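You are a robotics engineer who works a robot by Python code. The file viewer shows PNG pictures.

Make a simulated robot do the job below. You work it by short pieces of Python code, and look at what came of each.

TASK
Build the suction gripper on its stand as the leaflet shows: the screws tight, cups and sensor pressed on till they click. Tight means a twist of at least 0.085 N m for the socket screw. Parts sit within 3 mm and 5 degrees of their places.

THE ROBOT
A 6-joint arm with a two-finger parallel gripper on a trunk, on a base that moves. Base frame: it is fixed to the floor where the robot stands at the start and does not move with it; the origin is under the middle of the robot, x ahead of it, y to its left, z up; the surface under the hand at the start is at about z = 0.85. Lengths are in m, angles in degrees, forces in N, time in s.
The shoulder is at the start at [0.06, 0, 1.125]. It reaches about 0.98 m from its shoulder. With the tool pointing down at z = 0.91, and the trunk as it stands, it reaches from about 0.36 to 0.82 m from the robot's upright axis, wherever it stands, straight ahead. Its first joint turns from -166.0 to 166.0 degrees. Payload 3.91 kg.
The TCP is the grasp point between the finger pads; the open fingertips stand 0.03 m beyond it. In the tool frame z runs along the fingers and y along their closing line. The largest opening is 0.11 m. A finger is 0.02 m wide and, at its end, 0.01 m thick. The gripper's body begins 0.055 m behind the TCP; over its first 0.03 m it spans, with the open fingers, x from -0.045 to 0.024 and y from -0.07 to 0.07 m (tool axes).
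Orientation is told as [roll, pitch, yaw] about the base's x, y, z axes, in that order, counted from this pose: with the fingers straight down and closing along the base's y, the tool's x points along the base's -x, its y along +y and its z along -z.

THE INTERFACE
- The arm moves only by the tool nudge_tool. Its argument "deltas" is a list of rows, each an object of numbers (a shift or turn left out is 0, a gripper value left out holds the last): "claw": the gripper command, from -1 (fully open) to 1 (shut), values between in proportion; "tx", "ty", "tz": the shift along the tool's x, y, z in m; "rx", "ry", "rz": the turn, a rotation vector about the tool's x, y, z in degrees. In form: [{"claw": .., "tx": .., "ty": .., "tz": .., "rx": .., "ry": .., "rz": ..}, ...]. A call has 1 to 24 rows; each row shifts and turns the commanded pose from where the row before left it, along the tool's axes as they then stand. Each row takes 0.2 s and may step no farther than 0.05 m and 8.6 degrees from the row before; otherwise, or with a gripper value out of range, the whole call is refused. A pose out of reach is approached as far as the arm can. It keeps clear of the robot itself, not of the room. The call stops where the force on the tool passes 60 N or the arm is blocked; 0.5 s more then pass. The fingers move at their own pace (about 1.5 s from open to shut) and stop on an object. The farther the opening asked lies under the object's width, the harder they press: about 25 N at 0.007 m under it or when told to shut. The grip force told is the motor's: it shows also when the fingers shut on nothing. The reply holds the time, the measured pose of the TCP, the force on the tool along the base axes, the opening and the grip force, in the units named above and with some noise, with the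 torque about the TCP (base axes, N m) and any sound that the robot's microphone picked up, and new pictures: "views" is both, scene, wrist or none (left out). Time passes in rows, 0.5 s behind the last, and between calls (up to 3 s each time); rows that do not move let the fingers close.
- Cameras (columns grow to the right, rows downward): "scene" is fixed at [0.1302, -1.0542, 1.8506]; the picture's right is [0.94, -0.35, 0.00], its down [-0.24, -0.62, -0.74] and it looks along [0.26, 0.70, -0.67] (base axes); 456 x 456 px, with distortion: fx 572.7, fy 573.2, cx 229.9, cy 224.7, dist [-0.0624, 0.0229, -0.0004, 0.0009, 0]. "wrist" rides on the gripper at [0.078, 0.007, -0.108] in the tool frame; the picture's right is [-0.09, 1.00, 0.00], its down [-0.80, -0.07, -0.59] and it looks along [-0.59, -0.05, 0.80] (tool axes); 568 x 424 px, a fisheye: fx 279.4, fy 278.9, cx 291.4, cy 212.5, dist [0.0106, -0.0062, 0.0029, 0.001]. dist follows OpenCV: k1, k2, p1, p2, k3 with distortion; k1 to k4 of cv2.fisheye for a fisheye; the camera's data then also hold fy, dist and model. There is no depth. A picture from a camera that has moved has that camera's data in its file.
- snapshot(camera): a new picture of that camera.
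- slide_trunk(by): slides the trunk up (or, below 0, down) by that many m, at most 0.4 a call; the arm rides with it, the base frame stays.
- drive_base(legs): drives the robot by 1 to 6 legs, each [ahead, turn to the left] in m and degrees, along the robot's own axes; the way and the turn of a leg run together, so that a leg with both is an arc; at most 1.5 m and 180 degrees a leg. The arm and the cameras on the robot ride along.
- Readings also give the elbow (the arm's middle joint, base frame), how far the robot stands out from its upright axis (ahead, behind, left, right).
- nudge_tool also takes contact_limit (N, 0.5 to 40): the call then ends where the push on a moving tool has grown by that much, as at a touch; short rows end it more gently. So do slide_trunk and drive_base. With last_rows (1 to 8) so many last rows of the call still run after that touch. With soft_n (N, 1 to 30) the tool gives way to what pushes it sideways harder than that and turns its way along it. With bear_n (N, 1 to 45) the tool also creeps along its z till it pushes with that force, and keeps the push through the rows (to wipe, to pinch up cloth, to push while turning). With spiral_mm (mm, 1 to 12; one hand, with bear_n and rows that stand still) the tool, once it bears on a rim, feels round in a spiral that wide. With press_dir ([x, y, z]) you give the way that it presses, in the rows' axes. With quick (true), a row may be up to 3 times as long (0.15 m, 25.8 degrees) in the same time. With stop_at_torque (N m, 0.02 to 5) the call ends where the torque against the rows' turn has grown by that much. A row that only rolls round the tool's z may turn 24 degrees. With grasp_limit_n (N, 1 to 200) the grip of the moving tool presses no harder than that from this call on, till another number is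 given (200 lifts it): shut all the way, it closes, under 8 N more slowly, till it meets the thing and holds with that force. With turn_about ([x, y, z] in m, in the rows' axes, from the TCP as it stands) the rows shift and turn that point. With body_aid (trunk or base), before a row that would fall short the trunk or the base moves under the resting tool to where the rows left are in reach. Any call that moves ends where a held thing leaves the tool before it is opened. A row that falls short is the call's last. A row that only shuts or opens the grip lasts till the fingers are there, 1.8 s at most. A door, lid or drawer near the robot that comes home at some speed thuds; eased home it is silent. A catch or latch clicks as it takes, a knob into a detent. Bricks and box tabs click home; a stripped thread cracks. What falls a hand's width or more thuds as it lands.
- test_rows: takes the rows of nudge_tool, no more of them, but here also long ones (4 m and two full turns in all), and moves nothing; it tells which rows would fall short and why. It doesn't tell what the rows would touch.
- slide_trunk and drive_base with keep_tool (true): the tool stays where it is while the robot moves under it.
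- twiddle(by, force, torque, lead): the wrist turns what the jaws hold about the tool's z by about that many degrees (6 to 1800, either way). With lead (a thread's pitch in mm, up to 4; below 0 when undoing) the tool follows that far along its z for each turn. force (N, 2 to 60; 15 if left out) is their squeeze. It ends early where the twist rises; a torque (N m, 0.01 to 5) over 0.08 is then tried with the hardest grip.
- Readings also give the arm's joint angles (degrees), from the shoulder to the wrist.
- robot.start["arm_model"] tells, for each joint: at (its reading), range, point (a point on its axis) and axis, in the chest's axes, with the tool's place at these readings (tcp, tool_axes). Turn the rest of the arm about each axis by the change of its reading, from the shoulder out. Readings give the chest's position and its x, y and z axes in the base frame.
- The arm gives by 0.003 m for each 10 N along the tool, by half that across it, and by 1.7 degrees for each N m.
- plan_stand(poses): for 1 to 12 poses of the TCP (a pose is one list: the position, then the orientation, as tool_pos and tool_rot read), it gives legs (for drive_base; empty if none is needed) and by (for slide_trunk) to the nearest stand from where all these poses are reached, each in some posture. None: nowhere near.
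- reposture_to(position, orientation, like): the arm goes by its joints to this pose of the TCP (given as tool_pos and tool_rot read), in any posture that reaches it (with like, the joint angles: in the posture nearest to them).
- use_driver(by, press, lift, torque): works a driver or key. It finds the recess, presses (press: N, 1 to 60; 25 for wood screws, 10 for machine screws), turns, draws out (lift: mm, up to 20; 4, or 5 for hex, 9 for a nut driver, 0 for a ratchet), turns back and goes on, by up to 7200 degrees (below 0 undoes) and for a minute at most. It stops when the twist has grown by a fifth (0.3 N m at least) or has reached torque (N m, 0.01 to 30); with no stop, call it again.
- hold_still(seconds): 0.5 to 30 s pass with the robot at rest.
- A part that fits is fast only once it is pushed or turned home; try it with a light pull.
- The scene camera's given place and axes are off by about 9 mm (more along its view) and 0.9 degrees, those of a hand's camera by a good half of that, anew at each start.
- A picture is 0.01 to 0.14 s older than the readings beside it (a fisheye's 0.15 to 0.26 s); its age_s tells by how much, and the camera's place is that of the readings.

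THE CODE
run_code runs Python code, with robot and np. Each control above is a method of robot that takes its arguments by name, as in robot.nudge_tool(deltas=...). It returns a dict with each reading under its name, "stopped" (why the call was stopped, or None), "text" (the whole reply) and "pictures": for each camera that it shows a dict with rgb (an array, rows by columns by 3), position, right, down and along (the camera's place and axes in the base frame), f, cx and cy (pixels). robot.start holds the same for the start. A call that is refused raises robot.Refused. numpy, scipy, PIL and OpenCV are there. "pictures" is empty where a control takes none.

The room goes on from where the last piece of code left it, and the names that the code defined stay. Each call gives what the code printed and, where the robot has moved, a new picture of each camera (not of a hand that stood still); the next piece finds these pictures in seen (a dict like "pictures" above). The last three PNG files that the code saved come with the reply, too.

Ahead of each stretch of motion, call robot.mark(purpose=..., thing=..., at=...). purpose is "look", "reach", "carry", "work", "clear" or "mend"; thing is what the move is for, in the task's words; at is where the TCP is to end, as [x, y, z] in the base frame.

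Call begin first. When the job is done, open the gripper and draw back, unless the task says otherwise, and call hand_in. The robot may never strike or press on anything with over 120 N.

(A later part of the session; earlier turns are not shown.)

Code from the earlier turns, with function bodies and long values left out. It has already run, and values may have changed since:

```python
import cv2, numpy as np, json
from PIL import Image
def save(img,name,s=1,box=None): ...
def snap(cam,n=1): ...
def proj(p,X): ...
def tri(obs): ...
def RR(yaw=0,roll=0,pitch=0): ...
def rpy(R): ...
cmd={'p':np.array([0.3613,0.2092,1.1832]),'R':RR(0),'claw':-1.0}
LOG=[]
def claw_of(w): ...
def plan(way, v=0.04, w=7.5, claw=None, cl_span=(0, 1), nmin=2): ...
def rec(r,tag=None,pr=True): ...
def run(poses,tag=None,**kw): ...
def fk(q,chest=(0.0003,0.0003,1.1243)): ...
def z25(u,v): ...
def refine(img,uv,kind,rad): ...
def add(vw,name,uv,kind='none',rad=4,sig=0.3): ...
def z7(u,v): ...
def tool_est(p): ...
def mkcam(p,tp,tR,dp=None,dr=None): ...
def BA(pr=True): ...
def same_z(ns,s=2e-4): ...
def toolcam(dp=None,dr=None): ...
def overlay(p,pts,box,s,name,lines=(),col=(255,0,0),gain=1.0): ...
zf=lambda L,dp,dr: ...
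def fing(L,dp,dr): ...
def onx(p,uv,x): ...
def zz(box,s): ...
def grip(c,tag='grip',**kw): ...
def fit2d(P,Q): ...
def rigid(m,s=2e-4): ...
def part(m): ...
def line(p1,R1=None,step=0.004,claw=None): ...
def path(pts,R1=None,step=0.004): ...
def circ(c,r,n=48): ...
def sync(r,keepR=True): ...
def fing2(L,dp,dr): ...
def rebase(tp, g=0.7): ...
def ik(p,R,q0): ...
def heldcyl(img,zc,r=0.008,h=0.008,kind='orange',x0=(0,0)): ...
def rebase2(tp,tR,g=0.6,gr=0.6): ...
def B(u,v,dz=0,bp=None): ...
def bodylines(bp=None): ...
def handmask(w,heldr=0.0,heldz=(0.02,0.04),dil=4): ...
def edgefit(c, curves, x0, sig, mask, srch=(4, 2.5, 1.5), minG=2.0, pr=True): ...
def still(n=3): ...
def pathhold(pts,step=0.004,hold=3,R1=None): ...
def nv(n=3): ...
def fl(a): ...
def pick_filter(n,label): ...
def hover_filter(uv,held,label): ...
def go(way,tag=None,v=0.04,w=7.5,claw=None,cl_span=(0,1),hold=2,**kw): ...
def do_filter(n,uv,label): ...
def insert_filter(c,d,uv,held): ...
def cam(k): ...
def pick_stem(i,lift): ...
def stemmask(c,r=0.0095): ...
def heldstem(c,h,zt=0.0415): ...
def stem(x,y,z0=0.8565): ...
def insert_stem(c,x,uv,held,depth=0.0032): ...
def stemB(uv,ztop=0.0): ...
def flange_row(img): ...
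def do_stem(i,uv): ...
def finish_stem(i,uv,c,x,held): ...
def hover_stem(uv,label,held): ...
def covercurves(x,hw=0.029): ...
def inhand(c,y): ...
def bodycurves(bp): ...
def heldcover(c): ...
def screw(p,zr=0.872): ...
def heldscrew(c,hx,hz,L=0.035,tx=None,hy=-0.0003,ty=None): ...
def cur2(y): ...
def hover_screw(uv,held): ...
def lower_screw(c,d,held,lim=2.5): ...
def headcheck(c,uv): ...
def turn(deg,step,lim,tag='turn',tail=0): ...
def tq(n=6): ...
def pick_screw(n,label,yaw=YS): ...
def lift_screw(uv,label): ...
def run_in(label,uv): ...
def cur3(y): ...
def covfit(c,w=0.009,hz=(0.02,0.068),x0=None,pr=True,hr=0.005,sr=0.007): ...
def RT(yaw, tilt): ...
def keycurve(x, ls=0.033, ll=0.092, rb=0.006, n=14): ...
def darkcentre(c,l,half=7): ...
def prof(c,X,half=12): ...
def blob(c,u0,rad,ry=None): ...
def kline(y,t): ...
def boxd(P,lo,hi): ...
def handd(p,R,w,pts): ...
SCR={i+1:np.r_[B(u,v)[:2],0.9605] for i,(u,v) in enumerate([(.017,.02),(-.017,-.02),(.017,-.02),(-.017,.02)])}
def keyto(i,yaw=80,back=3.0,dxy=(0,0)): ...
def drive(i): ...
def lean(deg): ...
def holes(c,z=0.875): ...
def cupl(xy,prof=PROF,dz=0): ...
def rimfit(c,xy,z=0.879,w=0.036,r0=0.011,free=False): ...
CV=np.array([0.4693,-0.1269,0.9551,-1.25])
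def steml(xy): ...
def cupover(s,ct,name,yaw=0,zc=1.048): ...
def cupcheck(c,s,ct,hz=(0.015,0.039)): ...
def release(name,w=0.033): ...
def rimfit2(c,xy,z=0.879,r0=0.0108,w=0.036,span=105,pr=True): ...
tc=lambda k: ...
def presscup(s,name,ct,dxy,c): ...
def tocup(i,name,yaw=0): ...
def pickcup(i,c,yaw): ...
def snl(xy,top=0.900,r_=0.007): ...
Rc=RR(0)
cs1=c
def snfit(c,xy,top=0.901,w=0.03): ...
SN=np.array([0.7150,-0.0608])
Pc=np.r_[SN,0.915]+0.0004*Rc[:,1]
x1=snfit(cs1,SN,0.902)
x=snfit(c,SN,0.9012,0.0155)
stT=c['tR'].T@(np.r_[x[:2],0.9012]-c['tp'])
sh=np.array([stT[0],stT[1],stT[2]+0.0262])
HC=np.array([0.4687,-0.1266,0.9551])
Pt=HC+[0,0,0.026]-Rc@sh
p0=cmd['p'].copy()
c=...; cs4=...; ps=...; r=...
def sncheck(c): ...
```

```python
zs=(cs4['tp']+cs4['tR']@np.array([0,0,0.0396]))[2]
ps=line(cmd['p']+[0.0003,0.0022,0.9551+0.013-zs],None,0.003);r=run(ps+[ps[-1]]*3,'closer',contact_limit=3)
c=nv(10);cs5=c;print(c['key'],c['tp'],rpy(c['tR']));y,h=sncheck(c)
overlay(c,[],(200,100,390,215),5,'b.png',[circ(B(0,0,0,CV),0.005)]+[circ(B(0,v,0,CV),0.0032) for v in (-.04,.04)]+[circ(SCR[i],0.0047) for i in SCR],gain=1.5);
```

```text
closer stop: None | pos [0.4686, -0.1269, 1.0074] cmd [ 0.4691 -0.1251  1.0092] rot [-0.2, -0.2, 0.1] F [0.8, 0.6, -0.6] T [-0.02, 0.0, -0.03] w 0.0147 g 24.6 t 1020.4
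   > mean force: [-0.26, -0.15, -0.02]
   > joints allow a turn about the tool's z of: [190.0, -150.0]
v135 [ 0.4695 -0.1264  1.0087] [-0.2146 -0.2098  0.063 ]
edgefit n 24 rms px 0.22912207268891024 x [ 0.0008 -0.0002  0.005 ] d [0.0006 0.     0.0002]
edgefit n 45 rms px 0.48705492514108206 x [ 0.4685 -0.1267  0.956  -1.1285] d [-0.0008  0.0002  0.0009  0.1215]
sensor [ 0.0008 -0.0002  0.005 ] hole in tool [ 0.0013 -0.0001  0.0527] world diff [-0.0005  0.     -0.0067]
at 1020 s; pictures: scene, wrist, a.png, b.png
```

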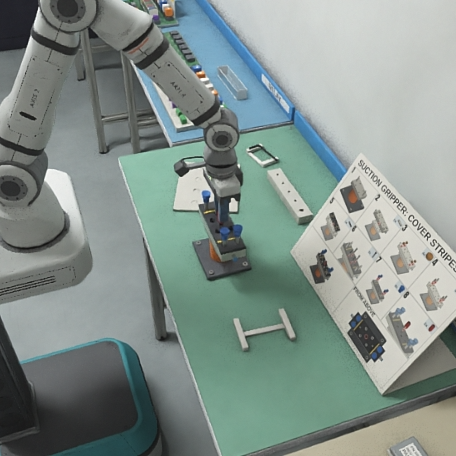

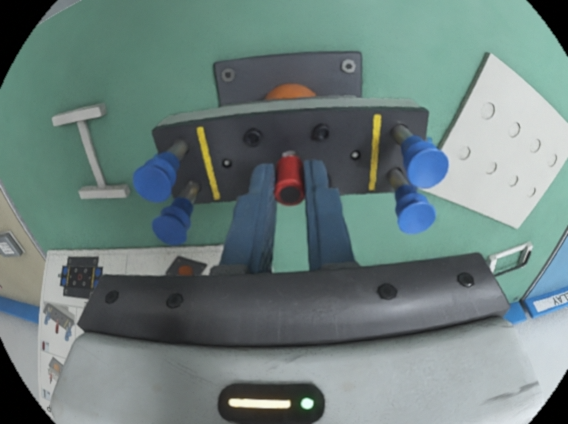

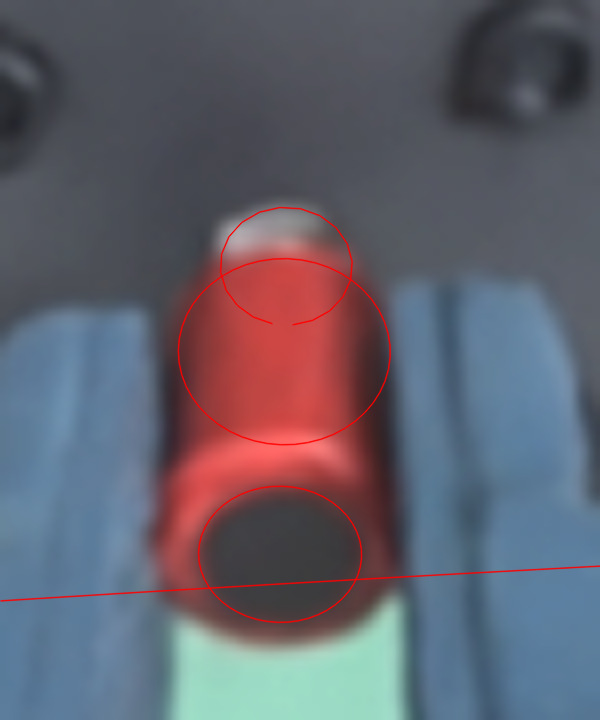

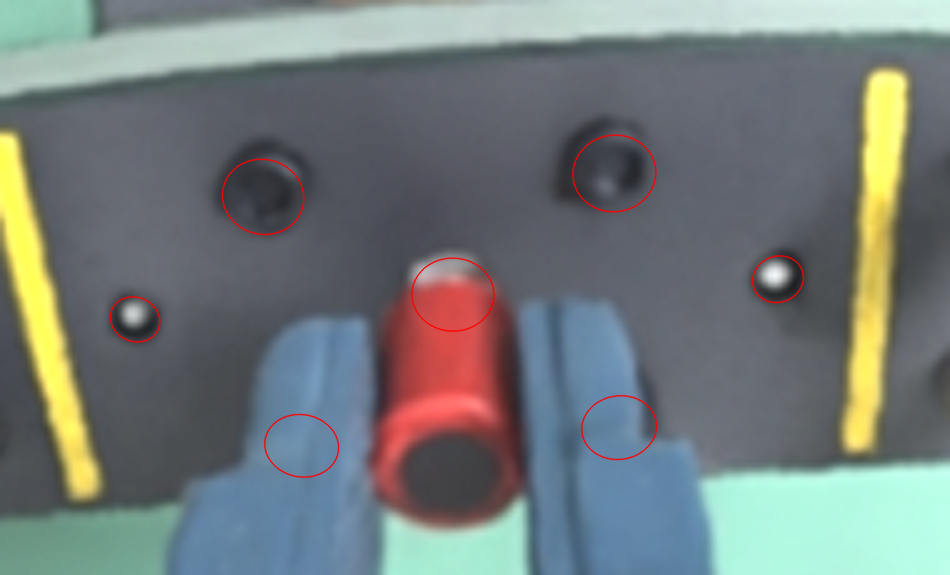

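```python
robot.mark(purpose="work",thing="sensor, press into the cover",at=fl(HC+[0,0,0.0396]))
p1=cmd['p']+[-0.0003,-0.0002,-0.003]
ps=line(p1,None,0.0015);sv=dict(cmd);cmd['p']=p1;ps+=line(p1+[0,0,-0.013],None,0.001);cmd.update(sv)
r=run(ps,'sensor down',contact_limit=3.0);sync(r,True);print('shoulder z',cmd['p'][2]-0.0396)
c=nv(8);print(c['key'],c['tp'],rpy(c['tR']));y,h=sncheck(c)
```

```text
sensor down stop: stopped in row 15: the force on the tool changed by as much as was asked; the commanded pose now lies on the row's line, as far along as the tool got | pos [0.4698, -0.1261, 0.9954] cmd [ 0.4688 -0.1253  0.9932] rot [-0.1, -0.2, 0.1] F [0.4, -1.0, -1.4] T [0.05, 0.01, 0.0] w 0.0147 g 24.8 t 1024.0
   > joints allow a turn about the tool's z of: [190.0, -150.0]
   > heard: snap
   > stopped in row 15: the force on the tool changed by as much as was asked; the commanded pose now lies on the row's line, as far along as the tool got
shoulder z 0.9563528707989207
v136 [ 0.4695 -0.1257  0.9957] [-0.08   -0.1734  0.0619]
edgefit n 32 rms px 0.31727461307259075 x [ 0.0005 -0.0002  0.0051] d [ 0.0003 -0.      0.0003]
edgefit n 49 rms px 0.8492358636395984 x [ 0.469  -0.126   0.9555 -0.9705] d [-0.0003  0.0009  0.0004  0.2795]
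sensor [ 0.0005 -0.0002  0.0051] hole in tool [ 0.0006 -0.0002  0.0402] world diff [-0.0001 -0.      0.0058]
at 1024 s; pictures: scene, wrist, a.png
```

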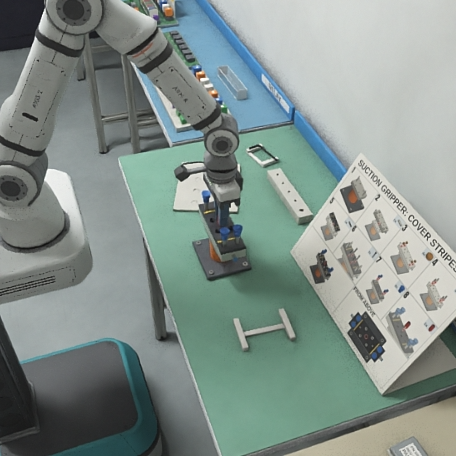

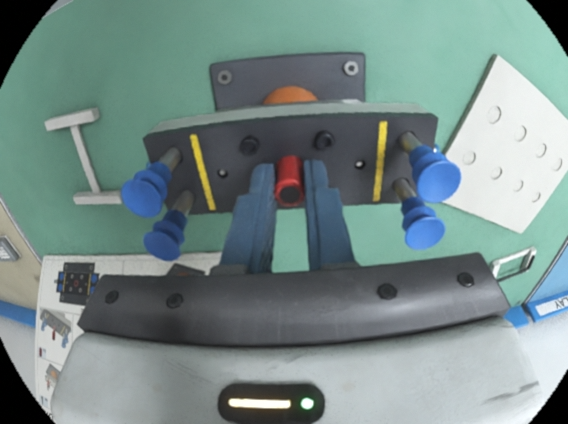

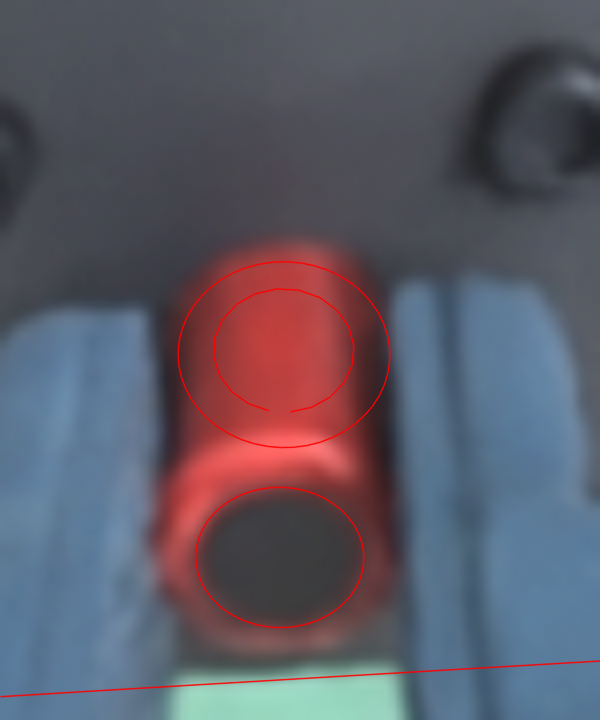

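```python
ps=line(cmd['p']+[0,0,-0.0035],None,0.0009);r=run(ps+[ps[-1]]*2,'press',contact_limit=12)
a,_=fk(r['joint angles'],(0.0004,0.0003,r['chest position'][2]));print('shoulder z',0.5*(a[2]+r['tool_pos'][2])-0.0396)
if r['stopped']: sync(r,True)
else:
    F=r['mean force'][2];run(line(cmd['p']+[0,0,0.0003*F],None,0.0015),'ease')
ps=line(cmd['p']+[0,0,0.004],None,0.0005);r=run(ps+[ps[-1]]*2,'pull',contact_limit=2.0);sync(r,True);print('shoulder z',cmd['p'][2]-0.0396)
r=robot.hold_still(seconds=0.5);rec(r,'still');
```

```text
press stop: None | pos [0.4698, -0.1261, 0.9954] cmd [ 0.4697 -0.1258  0.9925] rot [-0.1, -0.3, 0.1] F [2.7, -2.0, 4.4] T [0.06, 0.02, 0.0] w 0.0147 g 24.7 t 1025.3
   > mean force: [1.91, -1.56, 5.28]
   > joints allow a turn about the tool's z of: [190.0, -150.0]
shoulder z 0.9563115544373486
ease stop: None | pos [0.4698, -0.1261, 0.9954] cmd [ 0.4697 -0.1258  0.994 ] rot [-0.1, -0.3, 0.1] F [2.5, -1.2, -0.1] T [0.04, -0.05, 0.01] w 0.0147 g 24.9 t 1026.0
   > joints allow a turn about the tool's z of: [190.0, -150.0]
pull stop: stopped in row 5: the force on the tool changed by as much as was asked; the commanded pose now lies on the row's line, as far along as the tool got | pos [0.4698, -0.1261, 0.9954] cmd [ 0.4697 -0.1258  0.998 ] rot [-0.1, -0.3, 0.1] F [1.7, -0.9, -1.7] T [0.03, -0.03, -0.02] w 0.0147 g 24.7 t 1027.5
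   > joints allow a turn about the tool's z of: [190.0, -150.0]
   > stopped in row 5: the force on the tool changed by as much as was asked; the commanded pose now lies on the row's line, as far along as the tool got
shoulder z 0.9565470885351423
still stop: None | pos [0.4698, -0.1261, 0.9954] cmd [ 0.4696 -0.1259  0.9961] rot [-0.1, -0.3, 0.1] F [2.5, -2.1, -1.8] T [0.02, -0.04, -0.01] w 0.0147 g 25.2 t 1028.0
   > mean force: [2.45, -1.49, -1.92]
at 1028 s; pictures: scene, wrist
```

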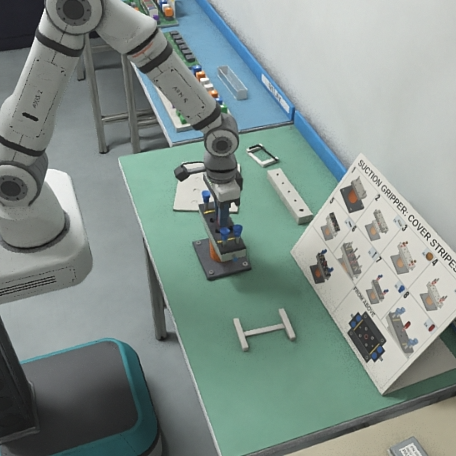

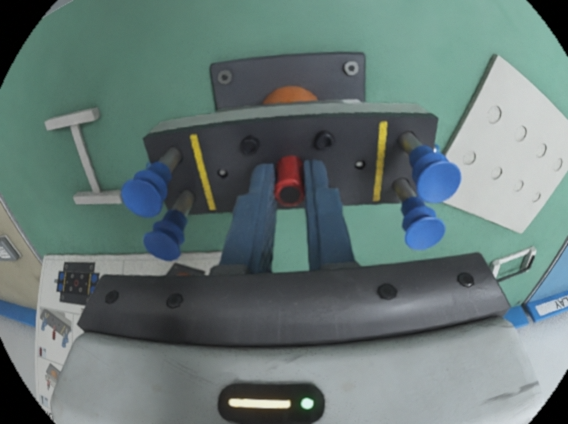

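```python
end=np.array([0.485,-0.126,1.14]);robot.mark(purpose="clear",thing="suction gripper",at=fl(end))
r=robot.nudge_tool(deltas=[{'claw':claw_of(0.028)}]);cmd['claw']=claw_of(0.028);rec(r,'open')
r=go([(cmd['p']+[0,0,0.045],cmd['R']),(end,RR(0))],'draw back',v=0.025,claw=-1.0,cl_span=(0.4,0.8),hold=6)
c=nv(10);cf=c;print(c['key'],c['tp'],rpy(c['tR']))
ls=[circ(B(u,v,0.9995-0.9551,CV),0.0108) for u in (-.015,.015) for v in (-.067,.067)]+[circ(B(0,0,0.9825-0.9551,CV),0.005)]+[circ(SCR[i],0.0047) for i in SCR]
Image.fromarray(np.vstack([overlay(c,[],(185,70,400,175),6,None,ls,gain=1.3),overlay(c,[],(185,70,400,175),6,None,[],gain=1.3)])).save('a.png')
s=snap('scene',10);save(s['rgb'],'b.png',5,(150,130,340,330))
```

```text
open stop: None | pos [0.4689, -0.1262, 0.9941] cmd [ 0.4696 -0.1259  0.9961] rot [-0.1, -0.3, 0.1] F [1.2, -0.8, -0.4] T [-0.04, 0.02, 0.0] w 0.0285 g 0.0 t 1028.6
   > mean force: [1.42, -0.46, -0.31]
   > joints allow a turn about the tool's z of: [190.0, -150.0]
draw back stop: None | pos [0.4839, -0.1258, 1.1388] cmd [ 0.485 -0.126  1.14 ] rot [-0.1, -0.2, 0.1] F [-0.1, 0.5, -0.2] T [0.0, 0.0, -0.05] w 0.1099 g 0.1 t 1031.5
   > mean force: [0.15, 0.13, 0.09]
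   > joints allow a turn about the tool's z of: [190.0, -150.0]
v137 [ 0.4843 -0.1253  1.1396] [-0.1191 -0.2293  0.117 ]
at 1032 s; pictures: scene, wrist, a.png, b.png
```

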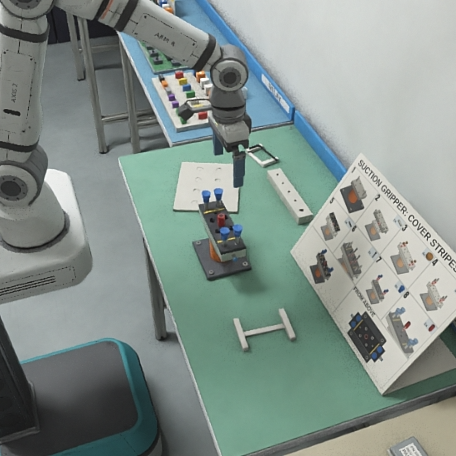

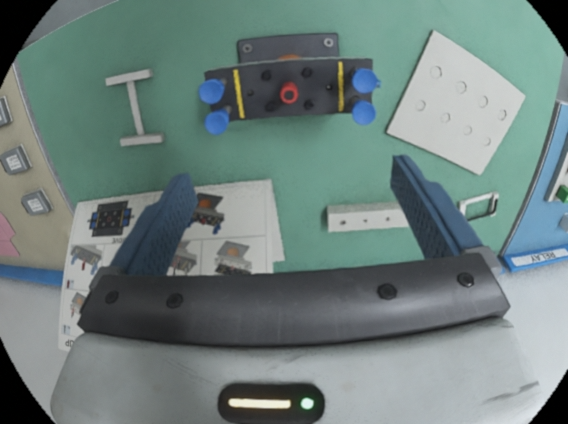

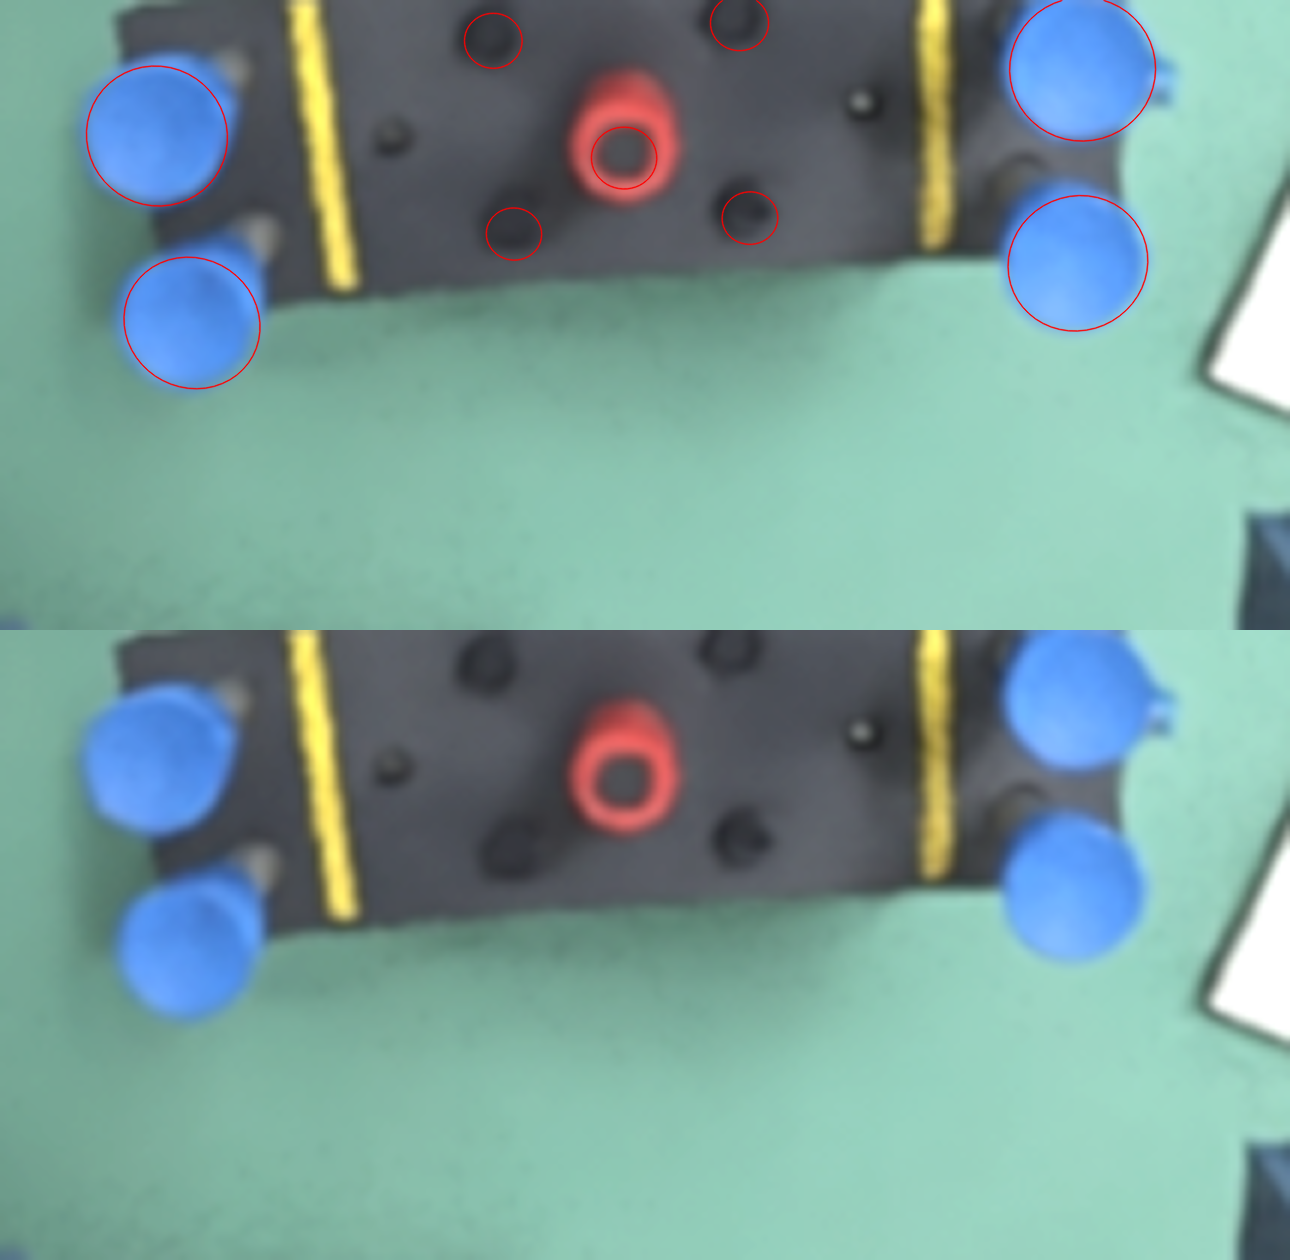

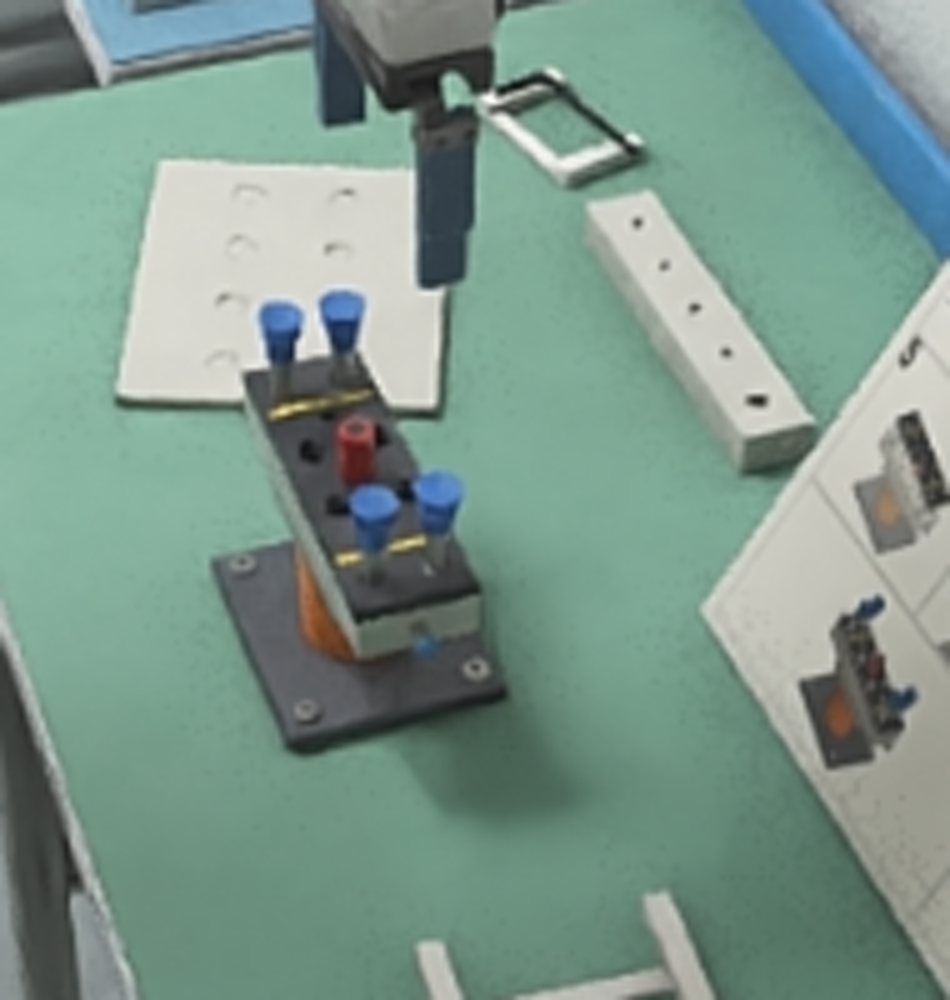

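```python
for e in LOG:
    for l in e['r'].get('text','').split('\n'):
        if l.startswith('heard'): print(e['tag'],e['r']['clock'],l)
F=[(np.linalg.norm(e['r']['contact_force']),e['tag'],e['r']['clock']) for e in LOG if 'contact_force' in e['r']]
print(sorted(F,key=lambda a:-a[0])[:4])
print(set(str(e['r'].get('stopped'))[:18]+'..'+str(e['r'].get('stopped'))[18:70] for e in LOG if e['r'].get('stopped') and 'force on the tool changed' not in e['r']['stopped']))
```

```text
press 953.1 heard: snap
press 971.8 heard: snap
press 989.8 heard: snap
press 1006.1 heard: snap
sensor down 1024.0 heard: snap
[(np.float64(8.530533394811838), 'press', 989.8), (np.float64(8.189017035029295), 'press', 953.1), (np.float64(7.933473388119482), 'press', 971.8), (np.float64(7.8287930104199335), 'press', 1006.1)]
{'the twist has grow..n', 'the twist at the w..rist rose to the torque asked for', 'stopped in row 3: ..the torque grew by the amount asked; the commanded p', 'stopped in row 4: ..it sank and bears again, or is held from two sides; '}
at 1032 s; pictures: none, as the robot has not moved
```

Request:
hand_in()

```text
Handed in.
```

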